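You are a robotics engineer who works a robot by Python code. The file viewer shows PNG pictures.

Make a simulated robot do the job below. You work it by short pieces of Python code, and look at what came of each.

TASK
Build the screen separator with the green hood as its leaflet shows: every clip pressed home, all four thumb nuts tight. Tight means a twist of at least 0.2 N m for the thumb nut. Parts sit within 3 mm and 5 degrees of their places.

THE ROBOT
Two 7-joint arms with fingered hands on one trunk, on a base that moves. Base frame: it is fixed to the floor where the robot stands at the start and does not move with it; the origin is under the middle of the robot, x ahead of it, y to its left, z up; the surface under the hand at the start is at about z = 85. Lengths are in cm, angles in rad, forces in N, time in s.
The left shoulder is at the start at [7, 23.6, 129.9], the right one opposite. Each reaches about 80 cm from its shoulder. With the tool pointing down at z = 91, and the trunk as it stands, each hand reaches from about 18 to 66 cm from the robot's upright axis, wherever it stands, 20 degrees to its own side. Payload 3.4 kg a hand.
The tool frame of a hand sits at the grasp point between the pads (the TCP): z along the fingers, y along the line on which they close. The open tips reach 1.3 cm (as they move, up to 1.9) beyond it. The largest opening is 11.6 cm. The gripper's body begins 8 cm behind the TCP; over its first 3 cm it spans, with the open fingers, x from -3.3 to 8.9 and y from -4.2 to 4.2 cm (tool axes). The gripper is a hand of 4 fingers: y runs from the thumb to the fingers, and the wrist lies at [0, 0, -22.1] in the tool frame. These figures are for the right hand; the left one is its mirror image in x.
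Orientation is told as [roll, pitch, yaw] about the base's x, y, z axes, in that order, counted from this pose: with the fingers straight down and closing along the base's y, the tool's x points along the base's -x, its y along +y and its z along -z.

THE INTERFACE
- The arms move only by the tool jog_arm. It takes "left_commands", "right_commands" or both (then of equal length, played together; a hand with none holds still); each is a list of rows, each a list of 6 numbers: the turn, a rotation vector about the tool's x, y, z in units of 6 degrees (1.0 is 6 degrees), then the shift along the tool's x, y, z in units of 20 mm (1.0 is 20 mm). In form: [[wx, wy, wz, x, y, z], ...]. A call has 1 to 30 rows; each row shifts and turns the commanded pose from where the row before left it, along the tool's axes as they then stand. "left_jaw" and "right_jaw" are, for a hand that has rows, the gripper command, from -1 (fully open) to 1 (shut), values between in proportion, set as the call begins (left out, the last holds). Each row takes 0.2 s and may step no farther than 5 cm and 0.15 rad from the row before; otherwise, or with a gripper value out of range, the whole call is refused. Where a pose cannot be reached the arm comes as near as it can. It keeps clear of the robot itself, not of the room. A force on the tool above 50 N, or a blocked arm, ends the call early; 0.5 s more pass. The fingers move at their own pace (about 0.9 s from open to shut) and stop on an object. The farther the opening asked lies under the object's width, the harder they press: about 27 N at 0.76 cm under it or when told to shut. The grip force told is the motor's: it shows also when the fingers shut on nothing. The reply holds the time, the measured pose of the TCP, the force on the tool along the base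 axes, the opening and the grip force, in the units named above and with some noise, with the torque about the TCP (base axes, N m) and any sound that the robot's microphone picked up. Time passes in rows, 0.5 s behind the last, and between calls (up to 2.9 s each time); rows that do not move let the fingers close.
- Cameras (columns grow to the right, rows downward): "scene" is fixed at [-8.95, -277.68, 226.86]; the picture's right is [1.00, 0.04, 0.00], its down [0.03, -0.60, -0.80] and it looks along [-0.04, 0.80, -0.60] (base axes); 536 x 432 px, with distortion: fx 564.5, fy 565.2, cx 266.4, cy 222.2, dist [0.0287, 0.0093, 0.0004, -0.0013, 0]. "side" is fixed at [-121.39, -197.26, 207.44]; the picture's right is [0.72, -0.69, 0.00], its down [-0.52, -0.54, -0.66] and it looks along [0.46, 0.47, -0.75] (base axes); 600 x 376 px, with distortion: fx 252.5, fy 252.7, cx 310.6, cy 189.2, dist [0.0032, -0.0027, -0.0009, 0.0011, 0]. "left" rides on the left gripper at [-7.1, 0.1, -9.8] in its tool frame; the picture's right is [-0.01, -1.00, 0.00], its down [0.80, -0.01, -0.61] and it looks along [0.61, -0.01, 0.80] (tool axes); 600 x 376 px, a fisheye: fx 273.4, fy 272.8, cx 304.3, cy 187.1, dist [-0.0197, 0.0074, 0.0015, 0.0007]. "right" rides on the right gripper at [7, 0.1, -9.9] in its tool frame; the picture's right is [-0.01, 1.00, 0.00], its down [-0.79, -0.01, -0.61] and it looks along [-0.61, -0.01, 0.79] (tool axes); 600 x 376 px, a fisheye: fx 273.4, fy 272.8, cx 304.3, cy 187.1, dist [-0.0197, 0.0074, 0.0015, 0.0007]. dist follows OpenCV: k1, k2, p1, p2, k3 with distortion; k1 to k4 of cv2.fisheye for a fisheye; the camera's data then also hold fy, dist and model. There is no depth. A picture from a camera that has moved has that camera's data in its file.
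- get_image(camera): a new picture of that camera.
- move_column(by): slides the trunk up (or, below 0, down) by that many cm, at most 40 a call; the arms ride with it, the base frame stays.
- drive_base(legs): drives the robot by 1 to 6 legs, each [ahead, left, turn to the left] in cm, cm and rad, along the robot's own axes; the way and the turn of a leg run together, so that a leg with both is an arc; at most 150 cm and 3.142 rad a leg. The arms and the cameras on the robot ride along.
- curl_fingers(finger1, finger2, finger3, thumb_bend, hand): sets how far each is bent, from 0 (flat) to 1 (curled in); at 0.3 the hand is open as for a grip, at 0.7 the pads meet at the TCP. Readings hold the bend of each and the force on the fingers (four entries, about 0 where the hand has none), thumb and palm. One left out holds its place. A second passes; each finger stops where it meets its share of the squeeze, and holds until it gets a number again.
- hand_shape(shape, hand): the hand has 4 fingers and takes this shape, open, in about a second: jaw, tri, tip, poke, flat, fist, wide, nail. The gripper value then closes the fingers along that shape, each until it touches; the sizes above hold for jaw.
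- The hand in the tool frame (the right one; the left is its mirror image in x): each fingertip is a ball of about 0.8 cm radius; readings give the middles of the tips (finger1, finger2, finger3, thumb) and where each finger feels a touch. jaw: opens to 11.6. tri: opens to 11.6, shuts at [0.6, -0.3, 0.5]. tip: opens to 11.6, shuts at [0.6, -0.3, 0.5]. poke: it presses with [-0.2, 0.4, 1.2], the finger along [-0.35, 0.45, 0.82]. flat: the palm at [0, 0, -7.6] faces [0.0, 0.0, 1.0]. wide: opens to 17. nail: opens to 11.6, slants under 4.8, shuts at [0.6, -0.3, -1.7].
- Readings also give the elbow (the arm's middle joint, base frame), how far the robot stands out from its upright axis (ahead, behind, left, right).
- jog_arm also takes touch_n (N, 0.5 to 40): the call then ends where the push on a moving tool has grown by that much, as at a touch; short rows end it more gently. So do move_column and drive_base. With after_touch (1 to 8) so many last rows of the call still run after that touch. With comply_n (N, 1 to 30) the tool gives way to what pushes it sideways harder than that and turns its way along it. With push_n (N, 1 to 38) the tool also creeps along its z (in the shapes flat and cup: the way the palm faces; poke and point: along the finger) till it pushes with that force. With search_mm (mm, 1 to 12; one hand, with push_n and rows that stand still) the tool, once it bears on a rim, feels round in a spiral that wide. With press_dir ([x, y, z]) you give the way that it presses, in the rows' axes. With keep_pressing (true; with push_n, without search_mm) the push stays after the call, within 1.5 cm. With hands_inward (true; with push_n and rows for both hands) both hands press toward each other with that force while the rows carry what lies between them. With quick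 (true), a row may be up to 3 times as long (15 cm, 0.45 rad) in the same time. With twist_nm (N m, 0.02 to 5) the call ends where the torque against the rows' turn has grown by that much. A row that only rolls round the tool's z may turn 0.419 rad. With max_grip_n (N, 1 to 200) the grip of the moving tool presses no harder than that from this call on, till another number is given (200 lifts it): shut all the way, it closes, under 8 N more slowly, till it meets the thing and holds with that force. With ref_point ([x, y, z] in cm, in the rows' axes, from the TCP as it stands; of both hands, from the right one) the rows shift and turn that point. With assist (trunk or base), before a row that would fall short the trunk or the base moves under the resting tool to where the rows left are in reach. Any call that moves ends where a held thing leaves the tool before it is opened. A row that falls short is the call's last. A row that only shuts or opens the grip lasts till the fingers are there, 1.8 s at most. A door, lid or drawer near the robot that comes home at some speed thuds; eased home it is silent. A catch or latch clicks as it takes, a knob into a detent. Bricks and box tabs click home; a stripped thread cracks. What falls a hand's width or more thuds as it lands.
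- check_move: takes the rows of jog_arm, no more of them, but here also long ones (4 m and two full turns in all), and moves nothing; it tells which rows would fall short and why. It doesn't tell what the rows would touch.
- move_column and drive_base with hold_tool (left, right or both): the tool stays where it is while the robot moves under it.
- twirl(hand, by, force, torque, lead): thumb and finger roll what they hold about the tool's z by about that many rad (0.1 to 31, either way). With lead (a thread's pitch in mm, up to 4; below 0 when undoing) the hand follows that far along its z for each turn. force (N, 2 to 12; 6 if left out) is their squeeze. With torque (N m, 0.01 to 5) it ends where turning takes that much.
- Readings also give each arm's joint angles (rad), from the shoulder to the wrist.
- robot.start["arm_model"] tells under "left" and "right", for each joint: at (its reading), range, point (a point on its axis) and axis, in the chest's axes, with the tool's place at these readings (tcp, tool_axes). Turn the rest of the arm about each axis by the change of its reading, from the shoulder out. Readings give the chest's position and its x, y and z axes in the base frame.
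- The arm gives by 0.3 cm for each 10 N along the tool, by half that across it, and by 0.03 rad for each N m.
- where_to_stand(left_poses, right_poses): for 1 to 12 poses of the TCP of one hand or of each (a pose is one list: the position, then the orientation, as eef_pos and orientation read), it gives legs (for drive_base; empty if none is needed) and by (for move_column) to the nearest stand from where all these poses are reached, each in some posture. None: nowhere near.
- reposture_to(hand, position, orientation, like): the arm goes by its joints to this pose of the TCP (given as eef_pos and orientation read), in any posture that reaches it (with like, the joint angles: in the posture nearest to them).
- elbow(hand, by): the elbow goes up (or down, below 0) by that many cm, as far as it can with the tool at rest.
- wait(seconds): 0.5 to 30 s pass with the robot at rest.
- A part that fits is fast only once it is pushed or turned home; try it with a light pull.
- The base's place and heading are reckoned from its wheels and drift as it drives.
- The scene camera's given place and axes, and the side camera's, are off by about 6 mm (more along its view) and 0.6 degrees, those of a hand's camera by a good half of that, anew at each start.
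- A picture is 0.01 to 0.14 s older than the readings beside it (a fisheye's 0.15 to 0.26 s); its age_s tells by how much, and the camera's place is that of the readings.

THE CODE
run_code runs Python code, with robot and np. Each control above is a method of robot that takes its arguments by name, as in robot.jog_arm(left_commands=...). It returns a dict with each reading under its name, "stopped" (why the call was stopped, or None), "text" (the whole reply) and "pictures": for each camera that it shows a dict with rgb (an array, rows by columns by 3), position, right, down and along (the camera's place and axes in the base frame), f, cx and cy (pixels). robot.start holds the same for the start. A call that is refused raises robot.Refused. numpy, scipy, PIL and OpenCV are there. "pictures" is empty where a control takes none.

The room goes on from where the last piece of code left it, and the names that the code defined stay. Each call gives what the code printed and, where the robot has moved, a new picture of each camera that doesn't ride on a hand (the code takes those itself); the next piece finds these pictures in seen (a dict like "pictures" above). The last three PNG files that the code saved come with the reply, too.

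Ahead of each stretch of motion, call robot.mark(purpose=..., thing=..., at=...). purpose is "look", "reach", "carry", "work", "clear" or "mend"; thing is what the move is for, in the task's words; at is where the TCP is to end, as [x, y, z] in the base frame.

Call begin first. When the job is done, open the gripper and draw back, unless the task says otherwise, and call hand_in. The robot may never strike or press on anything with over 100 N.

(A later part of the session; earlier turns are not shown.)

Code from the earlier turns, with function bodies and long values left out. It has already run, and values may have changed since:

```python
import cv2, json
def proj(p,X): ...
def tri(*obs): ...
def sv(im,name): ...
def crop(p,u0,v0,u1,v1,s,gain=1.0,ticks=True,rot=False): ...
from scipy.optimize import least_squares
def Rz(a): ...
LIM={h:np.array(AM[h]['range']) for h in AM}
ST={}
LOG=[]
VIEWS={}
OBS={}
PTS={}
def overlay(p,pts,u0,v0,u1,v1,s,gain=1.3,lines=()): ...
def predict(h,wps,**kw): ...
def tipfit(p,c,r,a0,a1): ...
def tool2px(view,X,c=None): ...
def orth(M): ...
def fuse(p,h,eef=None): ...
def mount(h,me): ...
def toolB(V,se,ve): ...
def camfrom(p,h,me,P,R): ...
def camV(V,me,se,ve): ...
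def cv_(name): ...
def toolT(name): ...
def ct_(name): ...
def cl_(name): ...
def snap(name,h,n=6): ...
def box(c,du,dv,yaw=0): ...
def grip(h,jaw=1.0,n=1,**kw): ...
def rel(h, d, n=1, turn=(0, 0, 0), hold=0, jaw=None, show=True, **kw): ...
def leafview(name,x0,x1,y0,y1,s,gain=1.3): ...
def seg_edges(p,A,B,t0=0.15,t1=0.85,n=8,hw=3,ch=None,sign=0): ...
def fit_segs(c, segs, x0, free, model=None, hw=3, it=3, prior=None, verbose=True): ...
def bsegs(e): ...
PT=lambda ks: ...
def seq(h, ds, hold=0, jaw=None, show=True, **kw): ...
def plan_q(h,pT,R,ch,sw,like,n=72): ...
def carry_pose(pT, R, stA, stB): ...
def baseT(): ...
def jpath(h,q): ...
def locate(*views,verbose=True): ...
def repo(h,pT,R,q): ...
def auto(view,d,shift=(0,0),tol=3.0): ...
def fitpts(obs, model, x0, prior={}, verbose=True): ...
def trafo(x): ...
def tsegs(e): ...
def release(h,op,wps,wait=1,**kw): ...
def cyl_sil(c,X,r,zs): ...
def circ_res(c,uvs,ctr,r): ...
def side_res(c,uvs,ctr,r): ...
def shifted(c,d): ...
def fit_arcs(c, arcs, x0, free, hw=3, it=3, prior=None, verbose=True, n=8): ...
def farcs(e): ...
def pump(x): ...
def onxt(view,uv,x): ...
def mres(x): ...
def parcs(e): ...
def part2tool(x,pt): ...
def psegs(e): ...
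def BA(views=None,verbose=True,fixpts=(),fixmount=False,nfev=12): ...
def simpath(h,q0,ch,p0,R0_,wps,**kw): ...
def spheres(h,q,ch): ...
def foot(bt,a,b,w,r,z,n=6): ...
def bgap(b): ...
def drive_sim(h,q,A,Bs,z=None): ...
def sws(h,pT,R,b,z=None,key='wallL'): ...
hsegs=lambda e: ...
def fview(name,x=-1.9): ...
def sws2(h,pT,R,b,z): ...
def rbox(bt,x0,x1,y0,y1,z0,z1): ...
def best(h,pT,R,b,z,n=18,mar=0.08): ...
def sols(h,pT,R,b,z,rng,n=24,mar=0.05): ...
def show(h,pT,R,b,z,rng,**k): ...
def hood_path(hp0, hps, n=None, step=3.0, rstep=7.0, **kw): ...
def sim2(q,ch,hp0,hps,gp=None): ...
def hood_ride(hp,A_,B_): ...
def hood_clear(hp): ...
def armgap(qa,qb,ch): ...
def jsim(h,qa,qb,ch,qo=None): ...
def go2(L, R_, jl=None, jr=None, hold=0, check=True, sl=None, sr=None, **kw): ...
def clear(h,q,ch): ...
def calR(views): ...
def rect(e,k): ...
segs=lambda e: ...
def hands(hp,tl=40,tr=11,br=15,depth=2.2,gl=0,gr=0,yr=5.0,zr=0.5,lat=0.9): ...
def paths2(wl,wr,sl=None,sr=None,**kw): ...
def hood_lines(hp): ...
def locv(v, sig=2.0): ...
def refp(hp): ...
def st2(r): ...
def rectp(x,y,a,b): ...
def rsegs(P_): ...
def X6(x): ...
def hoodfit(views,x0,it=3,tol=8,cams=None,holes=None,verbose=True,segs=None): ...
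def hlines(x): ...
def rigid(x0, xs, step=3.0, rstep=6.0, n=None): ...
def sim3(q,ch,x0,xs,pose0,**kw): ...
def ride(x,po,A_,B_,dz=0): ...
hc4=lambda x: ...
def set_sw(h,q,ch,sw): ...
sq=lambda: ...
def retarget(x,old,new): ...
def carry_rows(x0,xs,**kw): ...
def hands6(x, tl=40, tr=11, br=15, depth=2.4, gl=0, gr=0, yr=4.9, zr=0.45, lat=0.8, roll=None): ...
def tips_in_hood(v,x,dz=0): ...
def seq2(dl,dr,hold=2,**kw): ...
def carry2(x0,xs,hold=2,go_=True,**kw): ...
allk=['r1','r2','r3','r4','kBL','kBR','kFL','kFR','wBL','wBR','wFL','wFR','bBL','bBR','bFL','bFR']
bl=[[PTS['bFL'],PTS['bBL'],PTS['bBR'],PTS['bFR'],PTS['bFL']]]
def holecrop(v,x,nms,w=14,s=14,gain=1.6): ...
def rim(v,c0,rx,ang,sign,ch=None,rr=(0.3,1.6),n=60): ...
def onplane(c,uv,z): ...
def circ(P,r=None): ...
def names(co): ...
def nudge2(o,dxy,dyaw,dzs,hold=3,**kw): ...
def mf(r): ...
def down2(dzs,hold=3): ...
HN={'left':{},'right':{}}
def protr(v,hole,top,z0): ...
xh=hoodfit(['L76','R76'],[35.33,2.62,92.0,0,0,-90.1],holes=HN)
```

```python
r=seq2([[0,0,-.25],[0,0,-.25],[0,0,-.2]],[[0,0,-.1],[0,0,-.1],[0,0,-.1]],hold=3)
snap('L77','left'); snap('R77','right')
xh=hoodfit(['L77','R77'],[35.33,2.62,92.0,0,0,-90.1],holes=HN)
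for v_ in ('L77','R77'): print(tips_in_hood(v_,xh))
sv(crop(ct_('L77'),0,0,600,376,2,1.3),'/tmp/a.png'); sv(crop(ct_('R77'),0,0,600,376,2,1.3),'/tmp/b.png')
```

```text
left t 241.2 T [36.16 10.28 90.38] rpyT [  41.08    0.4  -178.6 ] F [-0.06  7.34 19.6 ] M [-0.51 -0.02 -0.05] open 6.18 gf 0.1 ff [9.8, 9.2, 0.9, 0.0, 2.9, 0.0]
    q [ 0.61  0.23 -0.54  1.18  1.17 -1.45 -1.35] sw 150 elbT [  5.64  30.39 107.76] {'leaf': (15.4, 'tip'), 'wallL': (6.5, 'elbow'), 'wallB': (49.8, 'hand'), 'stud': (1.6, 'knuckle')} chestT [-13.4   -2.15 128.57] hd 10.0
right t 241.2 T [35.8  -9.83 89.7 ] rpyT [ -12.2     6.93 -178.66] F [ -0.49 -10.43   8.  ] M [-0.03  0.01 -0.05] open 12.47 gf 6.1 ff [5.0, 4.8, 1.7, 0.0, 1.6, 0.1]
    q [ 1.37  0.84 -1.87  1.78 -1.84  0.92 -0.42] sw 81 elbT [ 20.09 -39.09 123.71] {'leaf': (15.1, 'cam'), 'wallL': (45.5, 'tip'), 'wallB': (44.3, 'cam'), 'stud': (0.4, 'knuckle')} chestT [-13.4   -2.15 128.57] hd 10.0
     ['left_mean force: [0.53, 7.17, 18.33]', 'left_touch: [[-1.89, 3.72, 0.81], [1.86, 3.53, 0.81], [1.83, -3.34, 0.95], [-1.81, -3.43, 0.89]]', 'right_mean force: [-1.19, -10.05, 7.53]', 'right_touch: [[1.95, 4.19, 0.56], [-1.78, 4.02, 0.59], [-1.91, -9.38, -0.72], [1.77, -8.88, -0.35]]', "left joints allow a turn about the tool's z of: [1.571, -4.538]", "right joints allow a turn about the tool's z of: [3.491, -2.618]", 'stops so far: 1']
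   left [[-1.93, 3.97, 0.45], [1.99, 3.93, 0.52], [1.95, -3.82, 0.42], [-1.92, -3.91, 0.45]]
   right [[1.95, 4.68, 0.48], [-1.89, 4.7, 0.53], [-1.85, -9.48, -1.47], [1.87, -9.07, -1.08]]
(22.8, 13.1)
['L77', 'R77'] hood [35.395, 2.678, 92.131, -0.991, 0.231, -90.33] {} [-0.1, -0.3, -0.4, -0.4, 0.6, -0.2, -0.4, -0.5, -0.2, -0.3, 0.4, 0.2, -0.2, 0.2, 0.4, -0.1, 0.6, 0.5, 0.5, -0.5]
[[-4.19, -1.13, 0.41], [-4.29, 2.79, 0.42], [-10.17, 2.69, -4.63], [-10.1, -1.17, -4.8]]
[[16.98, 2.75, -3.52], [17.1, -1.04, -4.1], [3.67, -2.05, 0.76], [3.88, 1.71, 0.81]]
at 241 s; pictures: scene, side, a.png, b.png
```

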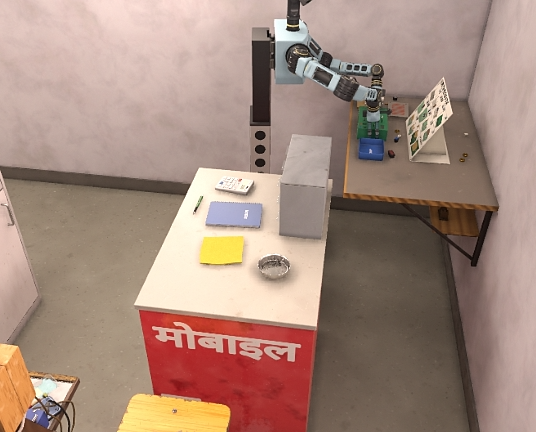

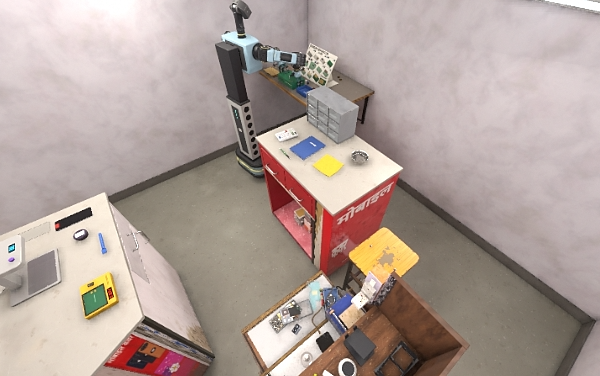

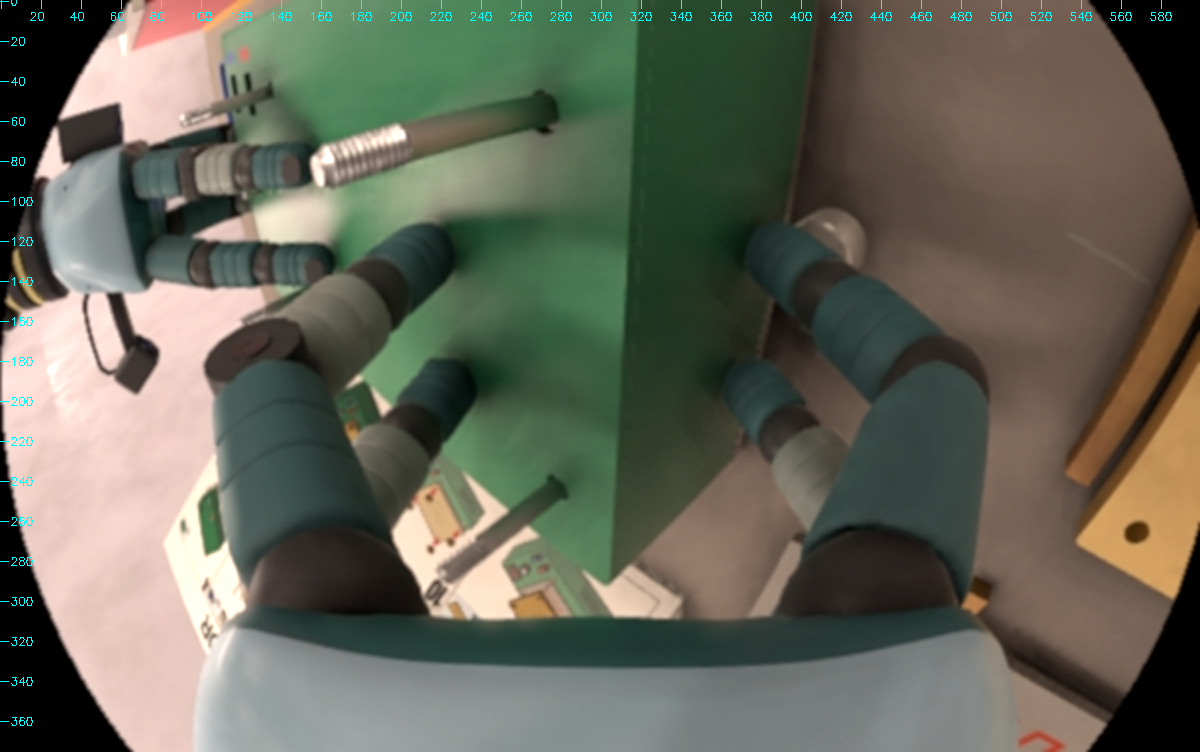

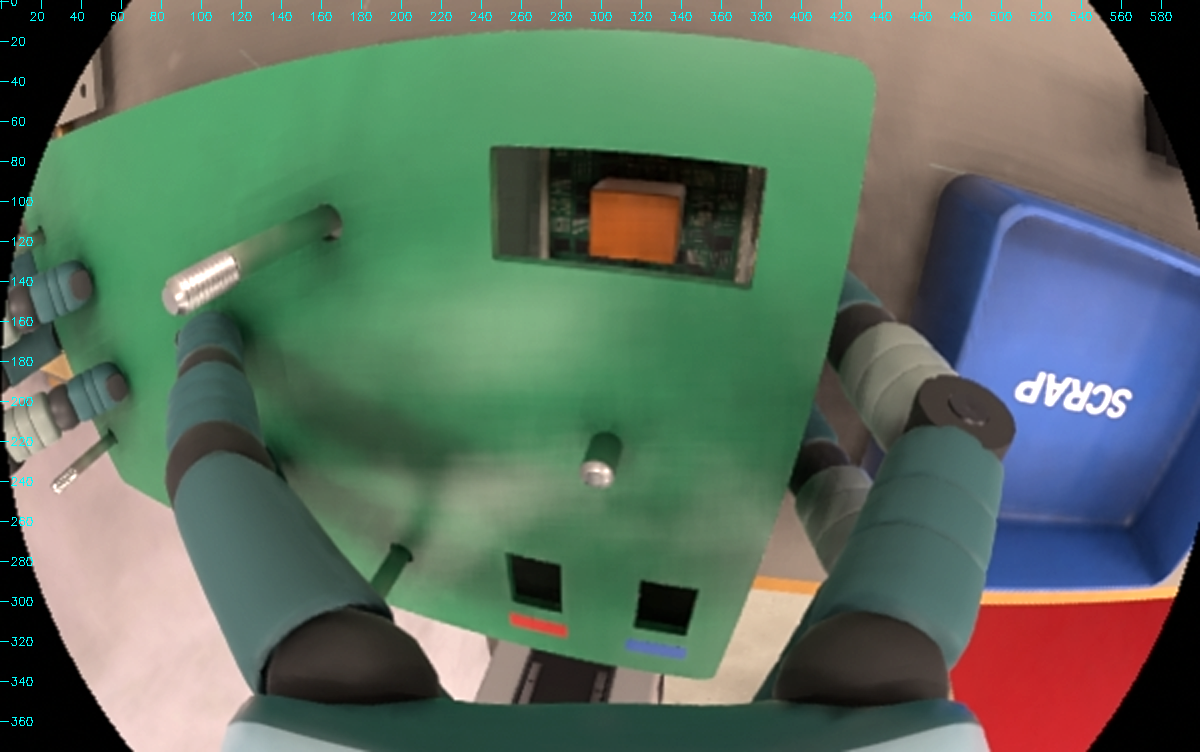

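```python
a=crop(ct_('R77'),275,205,325,255,10,1.0); b=crop(ct_('R68'),490,30,560,80,10,1.2)
def bestviews(pT,n=4):
    out=[]
    for nm,V in VIEWS.items():
        try: c=ct_(nm)
        except Exception: continue
        d=np.array(pT,float)-c['position']
        if d@c['along']<=0.2*np.linalg.norm(d): continue
        uv=proj(c,np.array(pT,float))
        if 15<uv[0]<585 and 8<uv[1]<368 and np.hypot(uv[0]-304,uv[1]-187)<295: out.append((round(float(np.linalg.norm(d)),1),nm,np.round(uv).astype(int).tolist()))
    return sorted(out)[:n]
sv(np.hstack([a,b]),'/tmp/a.png')
for nm,p_ in dict(knob=(49,39,86),disp=(46,-27,86),blue=(48.6,-11.8,86),red=(68,18.8,86),top=(56,-25,89)).items(): print(nm,bestviews(p_,14))
print(LIM['left'].round(2).tolist()); print(LIM['right'].round(2).tolist())
for L_ in LOG:
    pass
seenshape={}
for i,L_ in enumerate(LOG):
    for h in ('left','right'):
        s_=L_.get(h+'_shape') or L_.get(h+'_hand shape')
        if s_ and (h,s_) not in seenshape: seenshape[(h,s_)]=i
print(seenshape); print([k for k in ST])
```

```text
knob [(18.8, 'L56', [524, 288]), (20.2, 'L57', [528, 266]), (20.6, 'L55', [513, 251]), (30.7, 'L53', [398, 131]), (32.0, 'L46', [247, 314]), (32.1, 'L47', [248, 314]), (32.4, 'L48', [247, 310]), (32.6, 'L49', [247, 306]), (32.7, 'L50', [247, 304]), (34.1, 'L0', [184, 81]), (34.1, 'L58', [276, 204]), (37.2, 'L51', [250, 249]), (37.7, 'R56', [34, 100]), (38.4, 'L62', [247, 207])]
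disp [(25.9, 'R65', [369, 81]), (25.9, 'R66', [370, 81]), (26.3, 'R69', [563, 51]), (27.3, 'R67', [449, 77]), (31.1, 'R68', [527, 46]), (38.1, 'L52', [534, 282]), (38.5, 'L65', [257, 78]), (38.5, 'L66', [257, 78]), (39.4, 'L33', [378, 306]), (43.6, 'L32', [367, 248]), (43.6, 'R2', [408, 44]), (44.7, 'L67', [226, 78]), (44.8, 'R0', [215, 100]), (46.8, 'L2', [400, 92])]
blue [(16.9, 'L11', [134, 152]), (17.0, 'L12', [133, 151]), (17.0, 'L13', [133, 152]), (17.1, 'L10', [135, 151]), (17.8, 'L9', [143, 142]), (22.1, 'L21', [72, 121]), (22.1, 'L22', [73, 122]), (22.1, 'L23', [73, 123]), (22.1, 'L26', [72, 123]), (22.2, 'L24', [74, 122]), (22.2, 'L25', [75, 121]), (23.0, 'L20', [85, 115]), (25.1, 'L8', [197, 99]), (26.4, 'L14', [209, 90])]
red [(20.3, 'L46', [489, 165]), (20.4, 'L47', [489, 164]), (20.6, 'L48', [484, 161]), (21.0, 'L49', [479, 156]), (21.2, 'L50', [478, 154]), (22.7, 'L5', [461, 257]), (22.7, 'L6', [460, 259]), (25.0, 'R58', [488, 190]), (27.1, 'L51', [429, 107]), (27.1, 'R63', [584, 111]), (27.5, 'R64', [585, 101]), (27.9, 'R56', [179, 288]), (28.6, 'L44', [425, 117]), (28.6, 'L45', [425, 118])]
top [(33.9, 'L35', [27, 172]), (40.6, 'L33', [452, 312]), (42.2, 'L2', [342, 106]), (42.5, 'L65', [233, 141]), (42.5, 'L66', [233, 141]), (44.0, 'L32', [433, 254]), (44.3, 'L52', [524, 347]), (45.4, 'R2', [450, 98]), (46.0, 'R0', [225, 163]), (47.2, 'L67', [216, 140]), (49.8, 'L34', [134, 105]), (50.2, 'L73', [157, 183]), (50.2, 'L74', [156, 184]), (50.2, 'L75', [154, 185])]
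[[-1.15, 2.97], [-0.4, 2.57], [-2.57, 2.57], [0.03, 2.51], [-2.86, 2.86], [-2.01, 2.01], [-3.0, 3.0]]
[[-1.15, 2.97], [-0.4, 2.57], [-2.57, 2.57], [0.03, 2.51], [-2.86, 2.86], [-2.01, 2.01], [-3.0, 3.0]]
{('left', 'jaw'): 0, ('right', 'jaw'): 0, ('left', 'tip'): 4, ('left', 'wide'): 67, ('left', 'fingers'): 72, ('right', 'fingers'): 84}
['stopped', 'time', 'left_eef_pos', 'left_orientation', 'left_force', 'left_moment', 'left_opening', 'left_gripper_force', 'left_shape', 'left_bend', 'left_finger forces', 'left_fingertips', 'left_joint angles', 'left_elbow', 'right_eef_pos', 'right_orientation', 'right_force', 'right_moment', 'right_opening', 'right_gripper_force', 'right_shape', 'right_bend', 'right_finger forces', 'right_fingertips', 'right_joint angles', 'right_elbow', 'trunk travel left (down, up)', 'robot x, y, heading', 'stands out', 'chest position', 'chest axes', 'arm_model', "left joints allow a turn about the tool's z of", 'left_mean force', 'left_touch', 'right_mean force', 'stopped in row 9 (left hand)', 'heard', 'stopped in row 11 (left hand)', 'stopped in row 10 (left hand)', 'stopped in row 12 (left hand)', 'stops so far', 'stopped in leg 1', "right joints allow a turn about the tool's z of", 'cut short', 'right_touch', 'stopped in row 8 (left hand)']
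at 241 s; pictures: a.png
```

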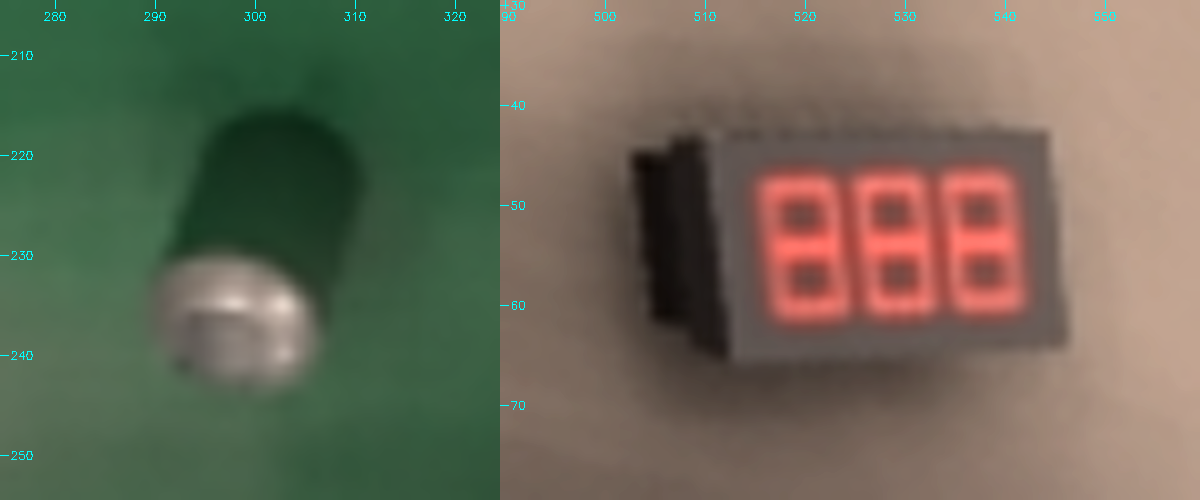

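```python
def around(v,pT,w=25,s=8,gain=1.4):
    c=ct_(v); uv=np.round(proj(c,np.array(pT,float))).astype(int); u0=int(np.clip(uv[0]-w,0,600-2*w)); v0=int(np.clip(uv[1]-w,0,376-2*w))
    im=crop(c,u0,v0,u0+2*w,v0+2*w,s,gain); cv2.putText(im,v,(im.shape[1]-50,im.shape[0]-8),0,0.6,(255,255,0),2); return im
rows=[[around(v,(49,39,86)) for v in ('L56','L57','L55','R54')],[around(v,(48.6,-11.8,86)) for v in ('L11','L9','L21','L8')],[around(v,(68,18.8,86)) for v in ('L46','L5','L51','R54')]]
sv(np.vstack([np.hstack(r_) for r_ in rows]),'/tmp/a.png')
sv(np.vstack([leafview(v,0,21,11.5,21,60) for v in ('L8','L69')]),'/tmp/b.png')
sv(np.hstack([leafview(v,28,42,19,31,40) for v in ('R2','R0','L2')]),'/tmp/c.png')
for i in (4,5,6,7,8,9,10): print(i,LOG[i]['left_shape'],LOG[i]['left_opening'],LOG[i]['left_fingertips'],LOG[i]['left_bend'])
print(ST['stands out'],ST['trunk travel left (down, up)'])
```

```text
4 tip 11.59 [[-1.88, 6.59, 0.53], [1.93, 6.59, 0.58], [1.94, -6.56, 0.53], [-1.87, -6.59, 0.51]] [0.3, 0.3, 0.3, 0.3]
5 tip 4.46 [[-1.92, 3.12, 0.34], [1.91, 3.11, 0.3], [1.95, -2.96, 0.5], [-1.87, -2.97, 0.46]] [0.55, 0.55, 0.55, 0.55]
6 tip 2.96 [[-1.88, 2.26, 0.55], [1.87, 2.29, 0.56], [1.94, -2.25, 0.55], [-1.86, -2.31, 0.51]] [0.6, 0.6, 0.6, 0.6]
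7 tip 0.37 [[-1.86, 0.63, 0.4], [1.98, 1.23, 0.41], [1.9, -1.23, 0.34], [-1.9, -0.33, 0.37]] [0.71, 0.67, 0.67, 0.72]
8 tip 0.37 [[-1.86, 0.63, 0.4], [1.98, 1.23, 0.41], [1.9, -1.23, 0.34], [-1.9, -0.33, 0.37]] [0.71, 0.67, 0.67, 0.72]
9 tip 0.37 [[-1.86, 0.63, 0.4], [1.98, 1.23, 0.41], [1.9, -1.23, 0.34], [-1.9, -0.33, 0.37]] [0.71, 0.67, 0.67, 0.72]
10 tip 0.37 [[-1.86, 0.63, 0.4], [1.98, 1.23, 0.41], [1.9, -1.23, 0.34], [-1.9, -0.33, 0.37]] [0.71, 0.67, 0.67, 0.72]
[57.8, 26.3, 35.5, 49.4] [-79.1, 14.9]
at 241 s; pictures: a.png, b.png, c.png
```

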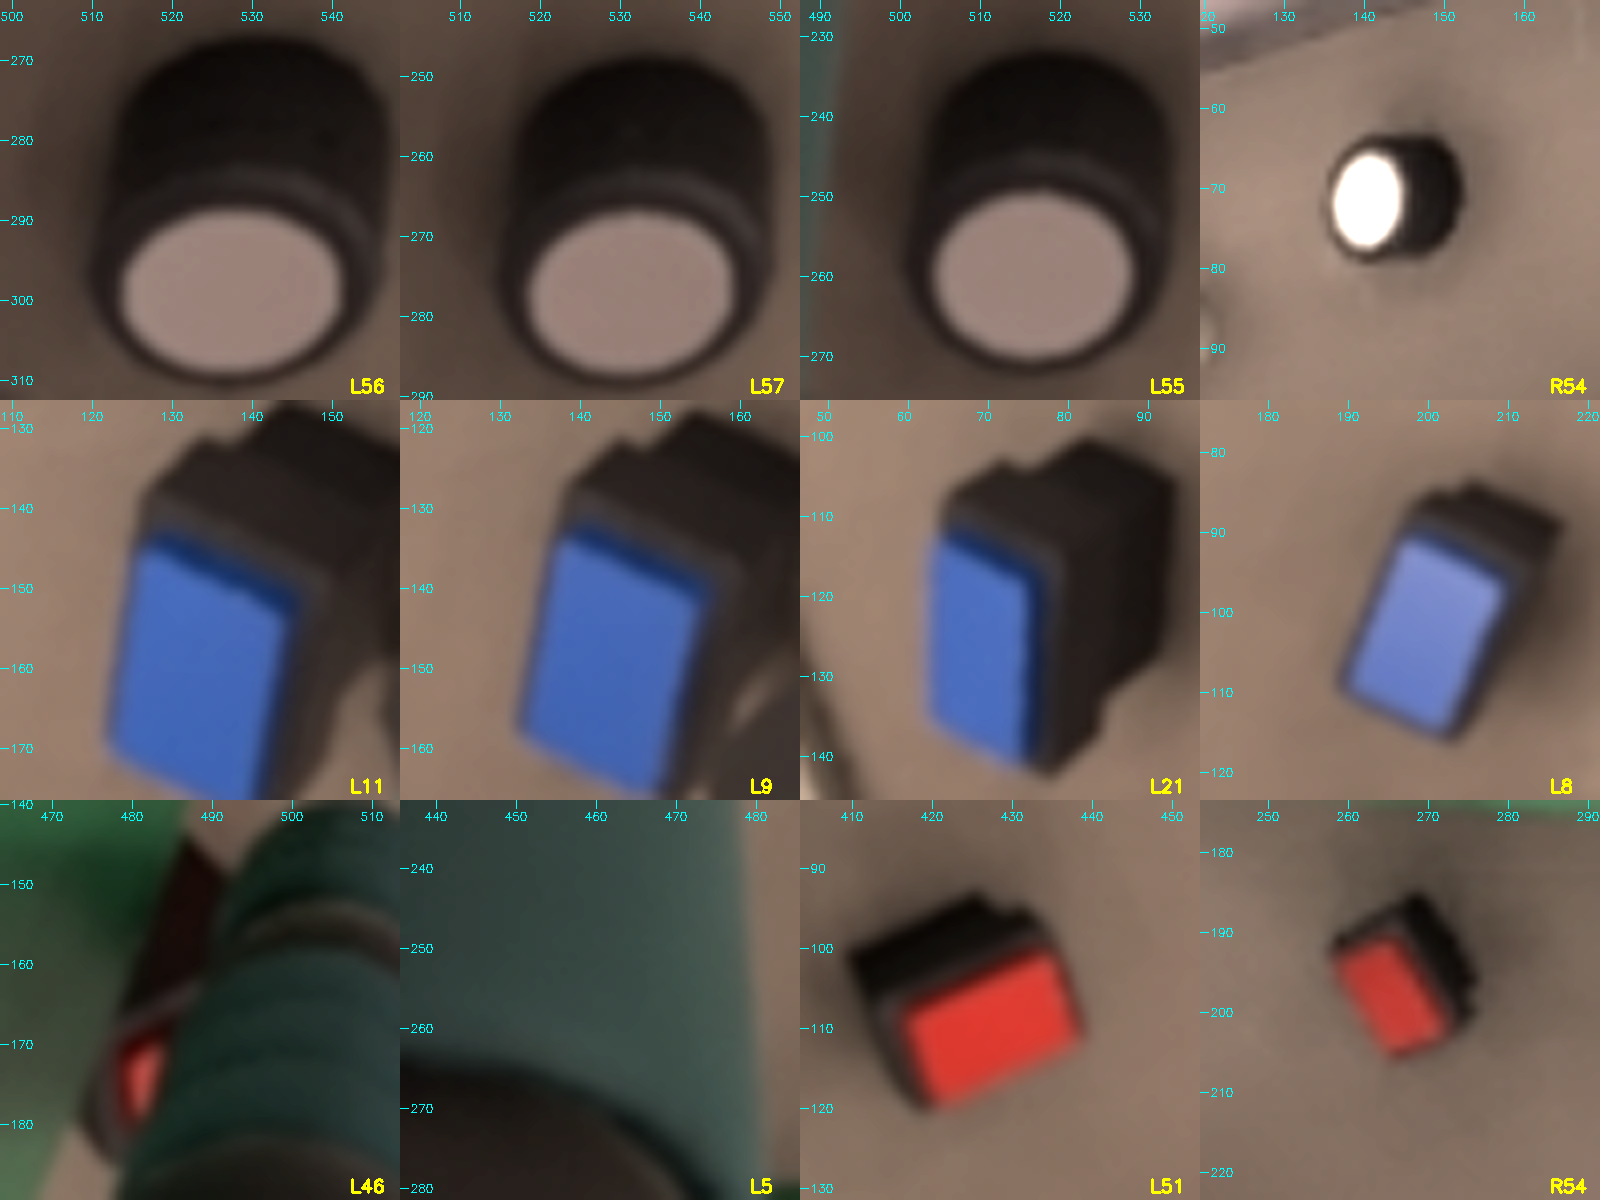

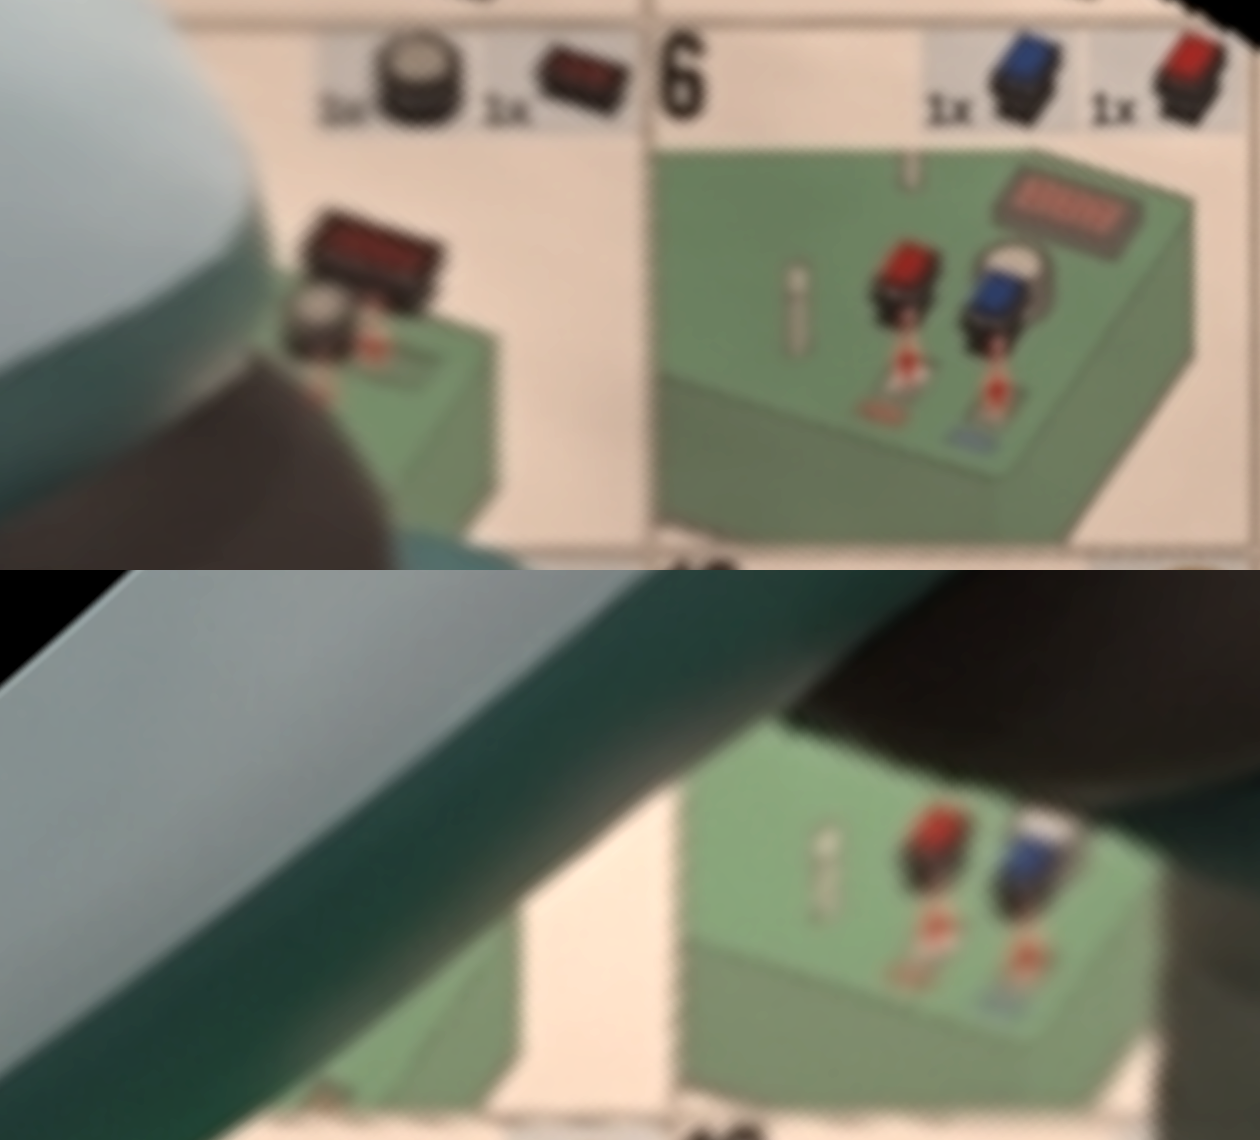

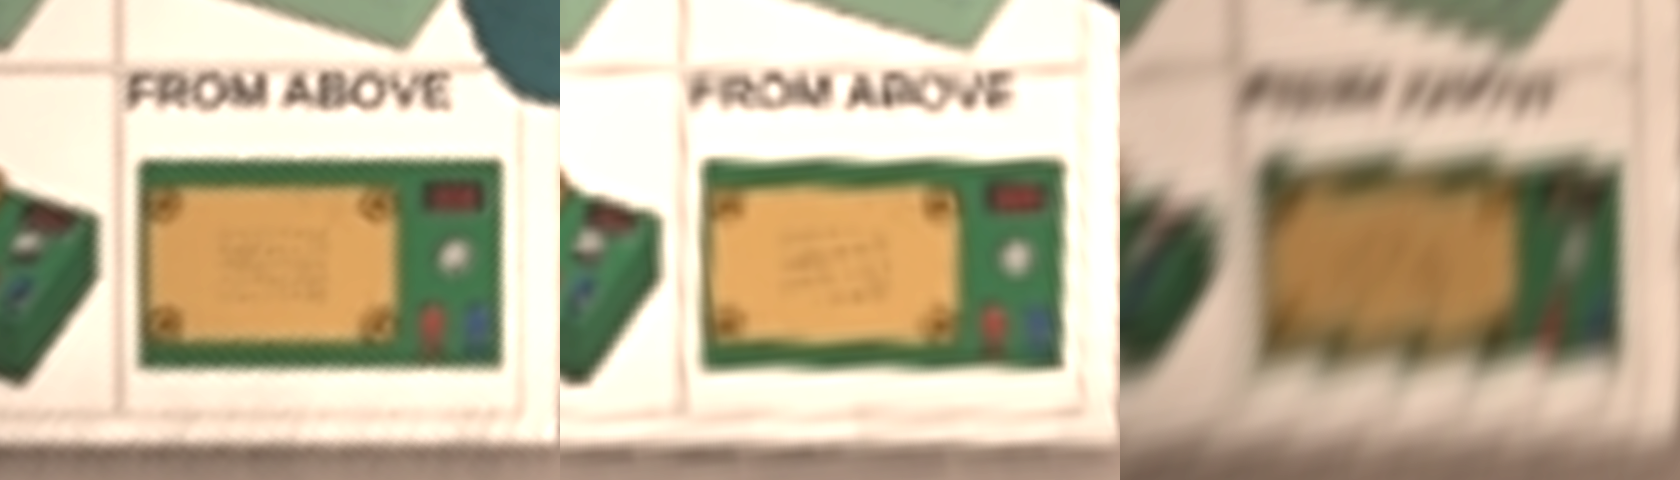

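```python
rows=[[around(v,(46,-27.5,86),w=33,s=8) for v in ('R66','R67','R68')],[around(v,(46,-27.5,86),w=22,s=12) for v in ('R2','R0','L2')]]
sv(np.vstack([np.hstack(r_) for r_ in rows]),'/tmp/a.png')
rows=[[around(v,(48.6,-11.8,86),w=33,s=8,gain=1.8) for v in ('L11','L9','L21')],[around(v,(48.6,-11.8,86),w=22,s=12,gain=1.8) for v in ('L8','R0','R2')]]
sv(np.vstack([np.hstack(r_) for r_ in rows]),'/tmp/b.png')
```

```text
at 241 s; pictures: a.png, b.png
```

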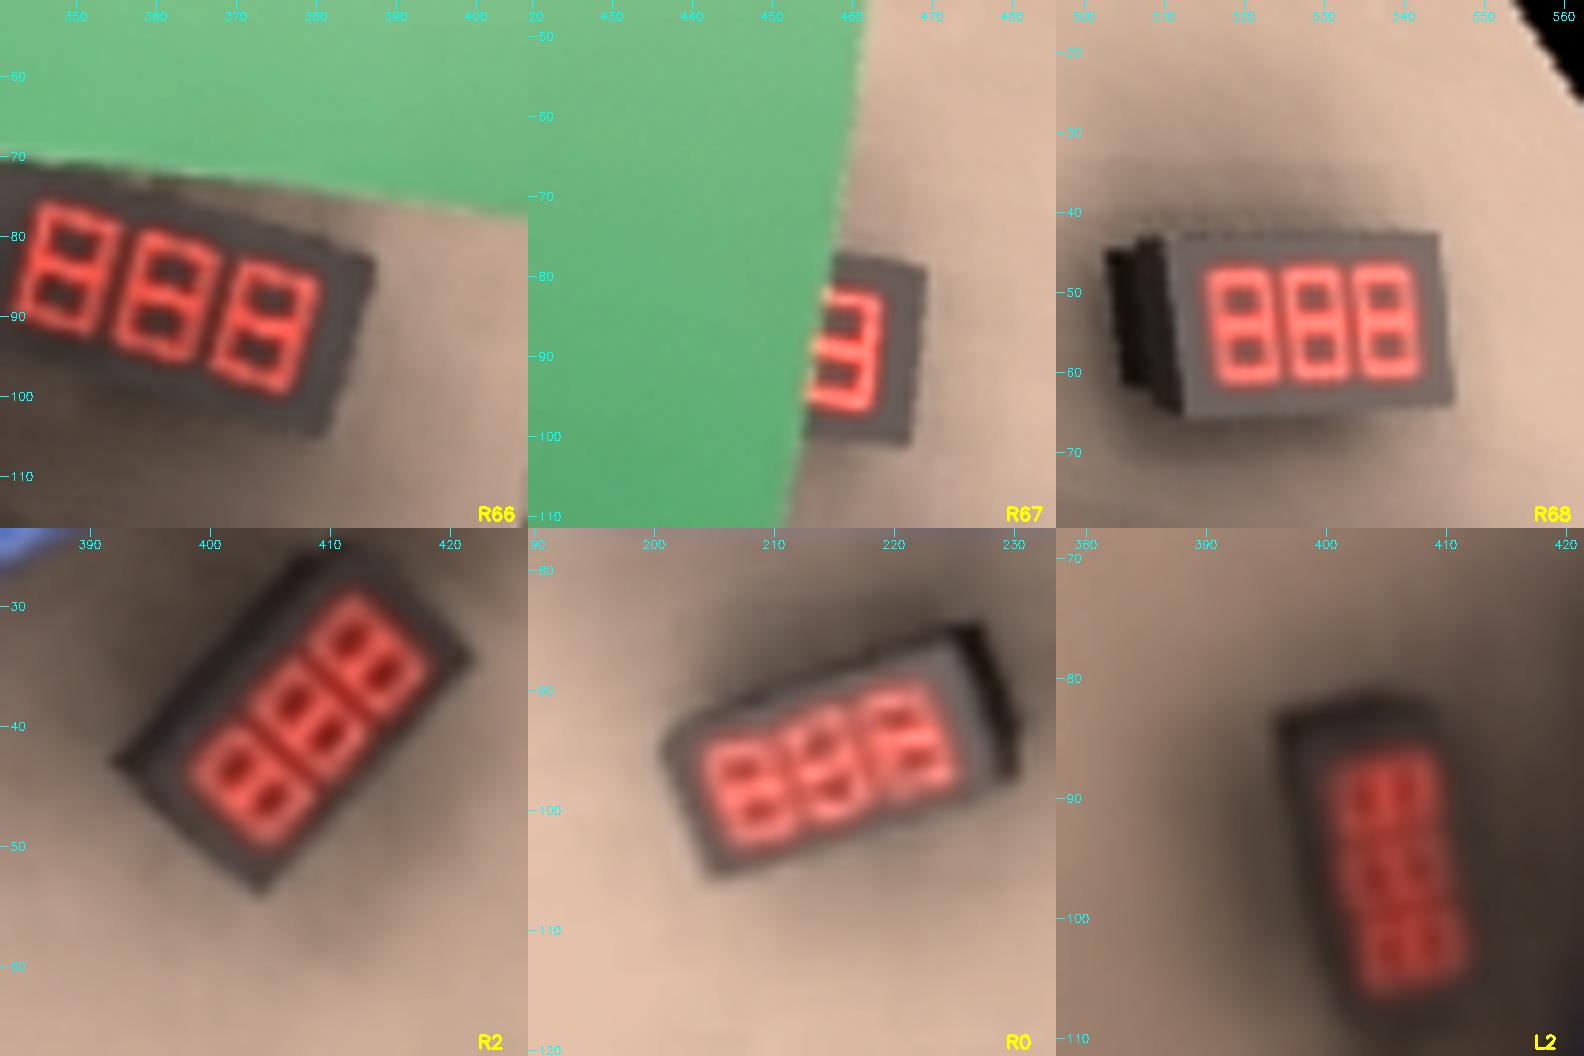

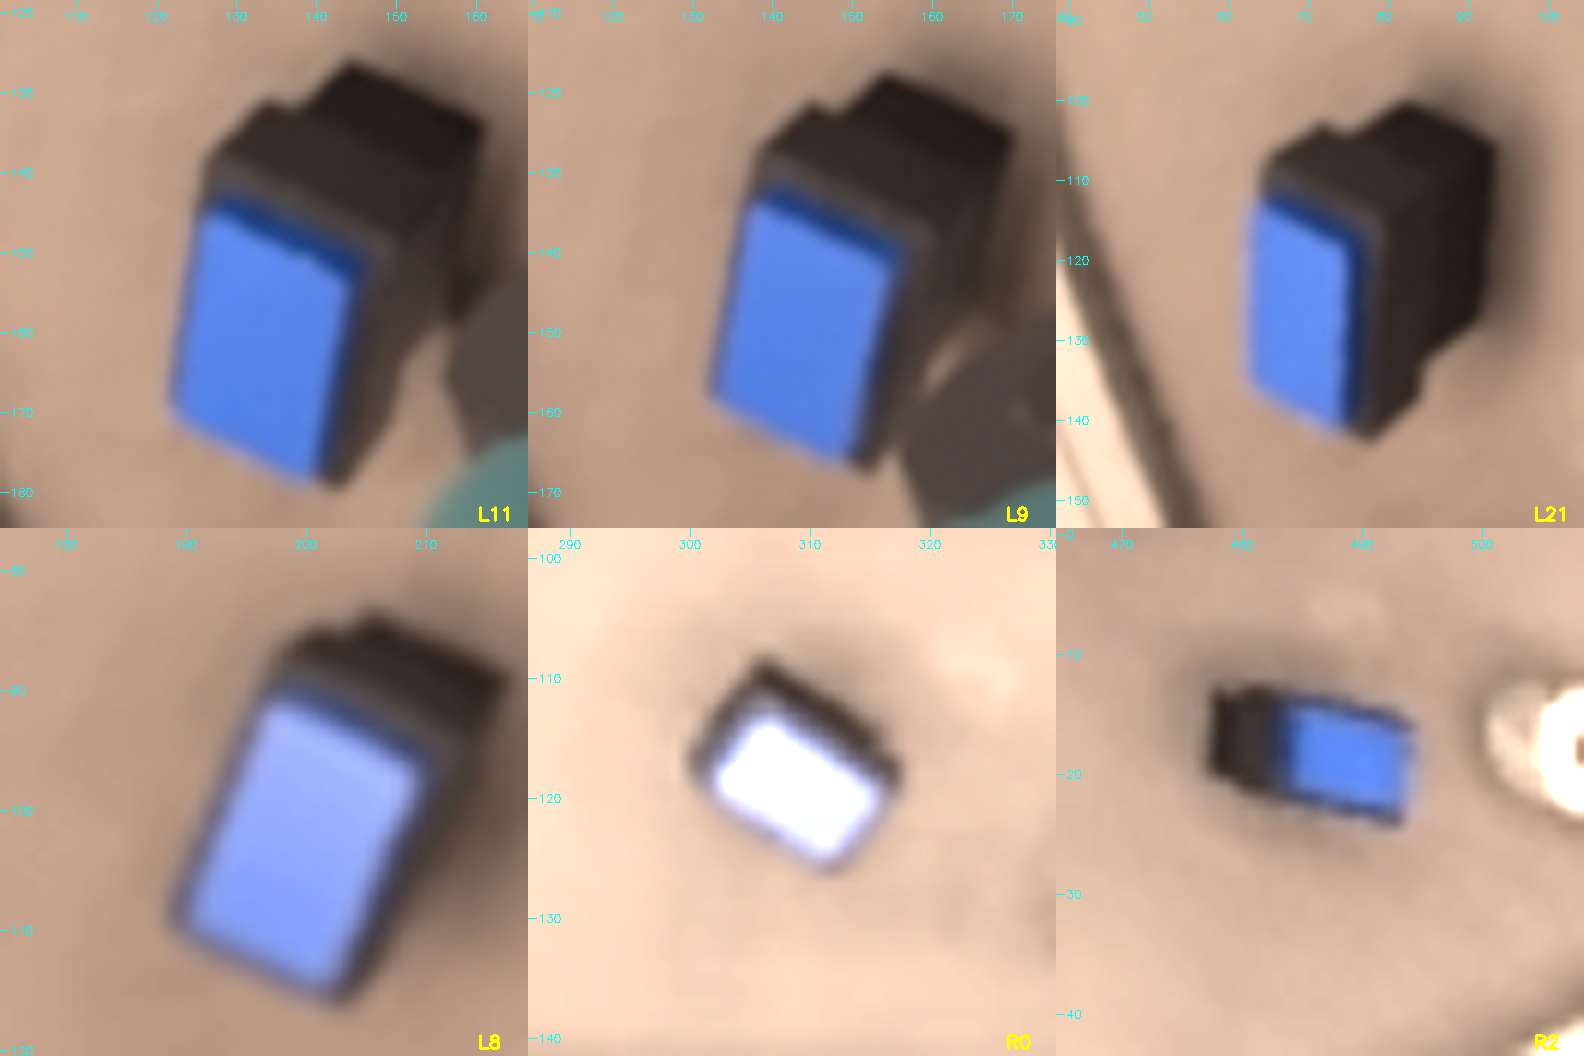

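```python
def boxpts(u,v,yaw,layers):
    Rm=Rz(np.radians(yaw)); M={}
    for nm,(l,w,z) in layers.items():
        for cn,(sx,sy) in dict(a=(-1,1),b=(1,1),c=(1,-1),d=(-1,-1)).items(): M[nm+cn]=Rm@np.array([sx*l/2,sy*w/2,0])+[u,v,z]
    return M
md=lambda x:boxpts(x[0],x[1],x[2],dict(T=(x[3],x[4],x[5]),M=(x[3],x[4],x[6]),B=(x[7],x[8],85.1)))
od=[('R68','Ta',(510.3,42.5)),('R68','Tb',(544.3,42.5)),('R68','Tc',(546.3,64)),('R68','Td',(512.5,65.7)),('R68','Ma',(506.5,43.3)),('R68','Md',(508.7,64.3)),('R68','Ba',(502.3,44.7)),('R68','Bd',(504.8,61.7)),
    ('R66','Tb',(387.5,82.7)),('R66','Tc',(381,105.3)),('R67','Tb',(469.3,79)),('R67','Tc',(467.3,101.3))]
xd=fitpts([(ct_(v_),k_,uv) for v_,k_,uv in od],md,[45,-27,-80,4.4,2.2,86.6,86,3.9,1.7],prior={7:(3.9,.05)})
# switch: x along the long axis
ms=lambda x:boxpts(x[0],x[1],x[2],dict(R=(x[3],x[4],x[5]),T=(x[6],x[7],x[8]),M=(x[6],x[7],x[9]),B=(x[10],x[11],85.1)))
for v_,uvs in (('L11',[(126,145),(144,154),(140.3,179.3),(121.5,169.5)]),): print([onplane(ct_(v_),u_,87.2) for u_ in uvs])
```

```text
x [45.122, -26.666, -71.114, 4.342, 2.14, 87.241, 86.429, 3.877, 1.757] 
sd [0.016, 0.032, 0.394, 0.044, 0.035, 0.065, 0.101, 0.048, 0.065] 
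res [-0.1, 0.7, 0.3, 0.3, 0.2, 0.2, 0.4, -0.1, -0.3, -0.3, 0.2, 0.4, -0.1, -0.3, -0.4, -0.3, 0.6, 1.1, 0.3, 0.6, -0.9, -2.2, -1.0, -2.1, -0.2]
[array([ 47.99, -12.92,  87.2 ]), array([ 46.97, -12.32,  87.2 ]), array([ 47.82, -10.7 ,  87.2 ]), array([ 48.95, -11.38,  87.2 ])]
at 241 s; pictures: none, as the robot has not moved
```

```python
mp=dict(A='d',B='a',C='b',D='c')
raw={'L11':dict(RA=(126,145),RB=(144,154),RC=(140.3,179.3),RD=(121.5,169.5),TA=(126.3,138),TB=(150,149),TC=(143,180),MA=(134,130.7),BA=(144.3,126),BB=(161.3,134.5)),
'L9':dict(RA=(137.7,134),RB=(154.7,142),RC=(149.3,166.3),RD=(132,158),MA=(145,121.3),BA=(154.3,117.3),BB=(170.3,125)),
'L21':dict(RA=(63.7,112.5),RB=(74.3,118.3),RC=(74,141.3),RD=(62.3,135.3),TA=(64.5,107.3),TB=(79.5,115),TC=(77.7,142.7),MA=(72,102.7),MC=(84,137.3),BA=(82.3,100),BB=(93.7,106),BC=(91.7,126.7)),
'L8':dict(RA=(197,91),RB=(209.3,97),RC=(202,115),RD=(190,109))}
os_=[(ct_(v_),k_[0]+mp[k_[1]],uv) for v_ in raw for k_,uv in raw[v_].items()]
xsw=fitpts(os_,ms,[48,-11.8,58,1.8,1.2,87.2,2.3,1.6,87,86.3,1.9,1.25])
for v_,uvs in (('L51',[(417,108.3),(434.5,100.3),(439,111.3),(421.5,120)]),('R54',[(258.7,194),(265.7,190.7),(272.7,202),(265.7,205.7)])): print([onplane(ct_(v_),u_,xsw[5]) for u_ in uvs])
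X,res_=tri(*[(ct_(v_),uv) for v_,uv in (('L56',(527.5,298.7)),('L57',(531.5,277)),('L55',(516.5,259.7)),('R54',(140.5,71.5)))]); print('knob',X,res_)
sv(np.hstack([around(v,(49,39,86),w=20,s=10) for v in ('L53','R68','L0','L58')]),'/tmp/a.png')
```

```text
x [47.896, -11.847, 60.064, 1.829, 1.216, 87.197, 2.274, 1.529, 86.913, 86.089, 1.933, 1.219] 
sd [0.019, 0.015, 0.367, 0.019, 0.019, 0.027, 0.027, 0.027, 0.032, 0.034, 0.047, 0.027] 
res [0.2, -0.4, 0.9, -0.3, -0.3, -0.8, 1.0, 0.3, 0.8, -0.6, 0.5, -0.1, 0.9, -0.6, 0.4, -0.4, -0.1, -0.0, 0.1, -0.3, -0.2, -0.3, 0.4, 0.3, 0.1, 0.1, 0.8, 0.2, 0.1, -0.3, -0.3, 0.2, 0.0, 0.3, -1.8, 0.7, -0.4, 1.2, -0.8, 0.3, -0.6, -0.1, -1.3, 0.5, -1.3, 0.6, -0.7, 0.2, -1.3, 0.2, -0.4, -0.1, -1.8, 0.3, -1.6, -0.0, -1.8, 1.5, 0.3, 0.0, 0.5, -0.0, 0.3, -0.1, 0.2, 0.1]
[array([68.3 , 20.53, 87.2 ]), array([69.16, 18.88, 87.2 ]), array([68.1 , 18.23, 87.2 ]), array([67.16, 19.91, 87.2 ])]
[array([67.19, 20.02, 87.2 ]), array([68.25, 20.56, 87.2 ]), array([69.13, 18.9 , 87.2 ]), array([68.06, 18.27, 87.2 ])]
knob [48.5  39.23 86.51] [0.02809058656069268, 0.08136476504655692, 0.038947118668555845, 0.016193239048006926]
at 241 s; pictures: a.png
```

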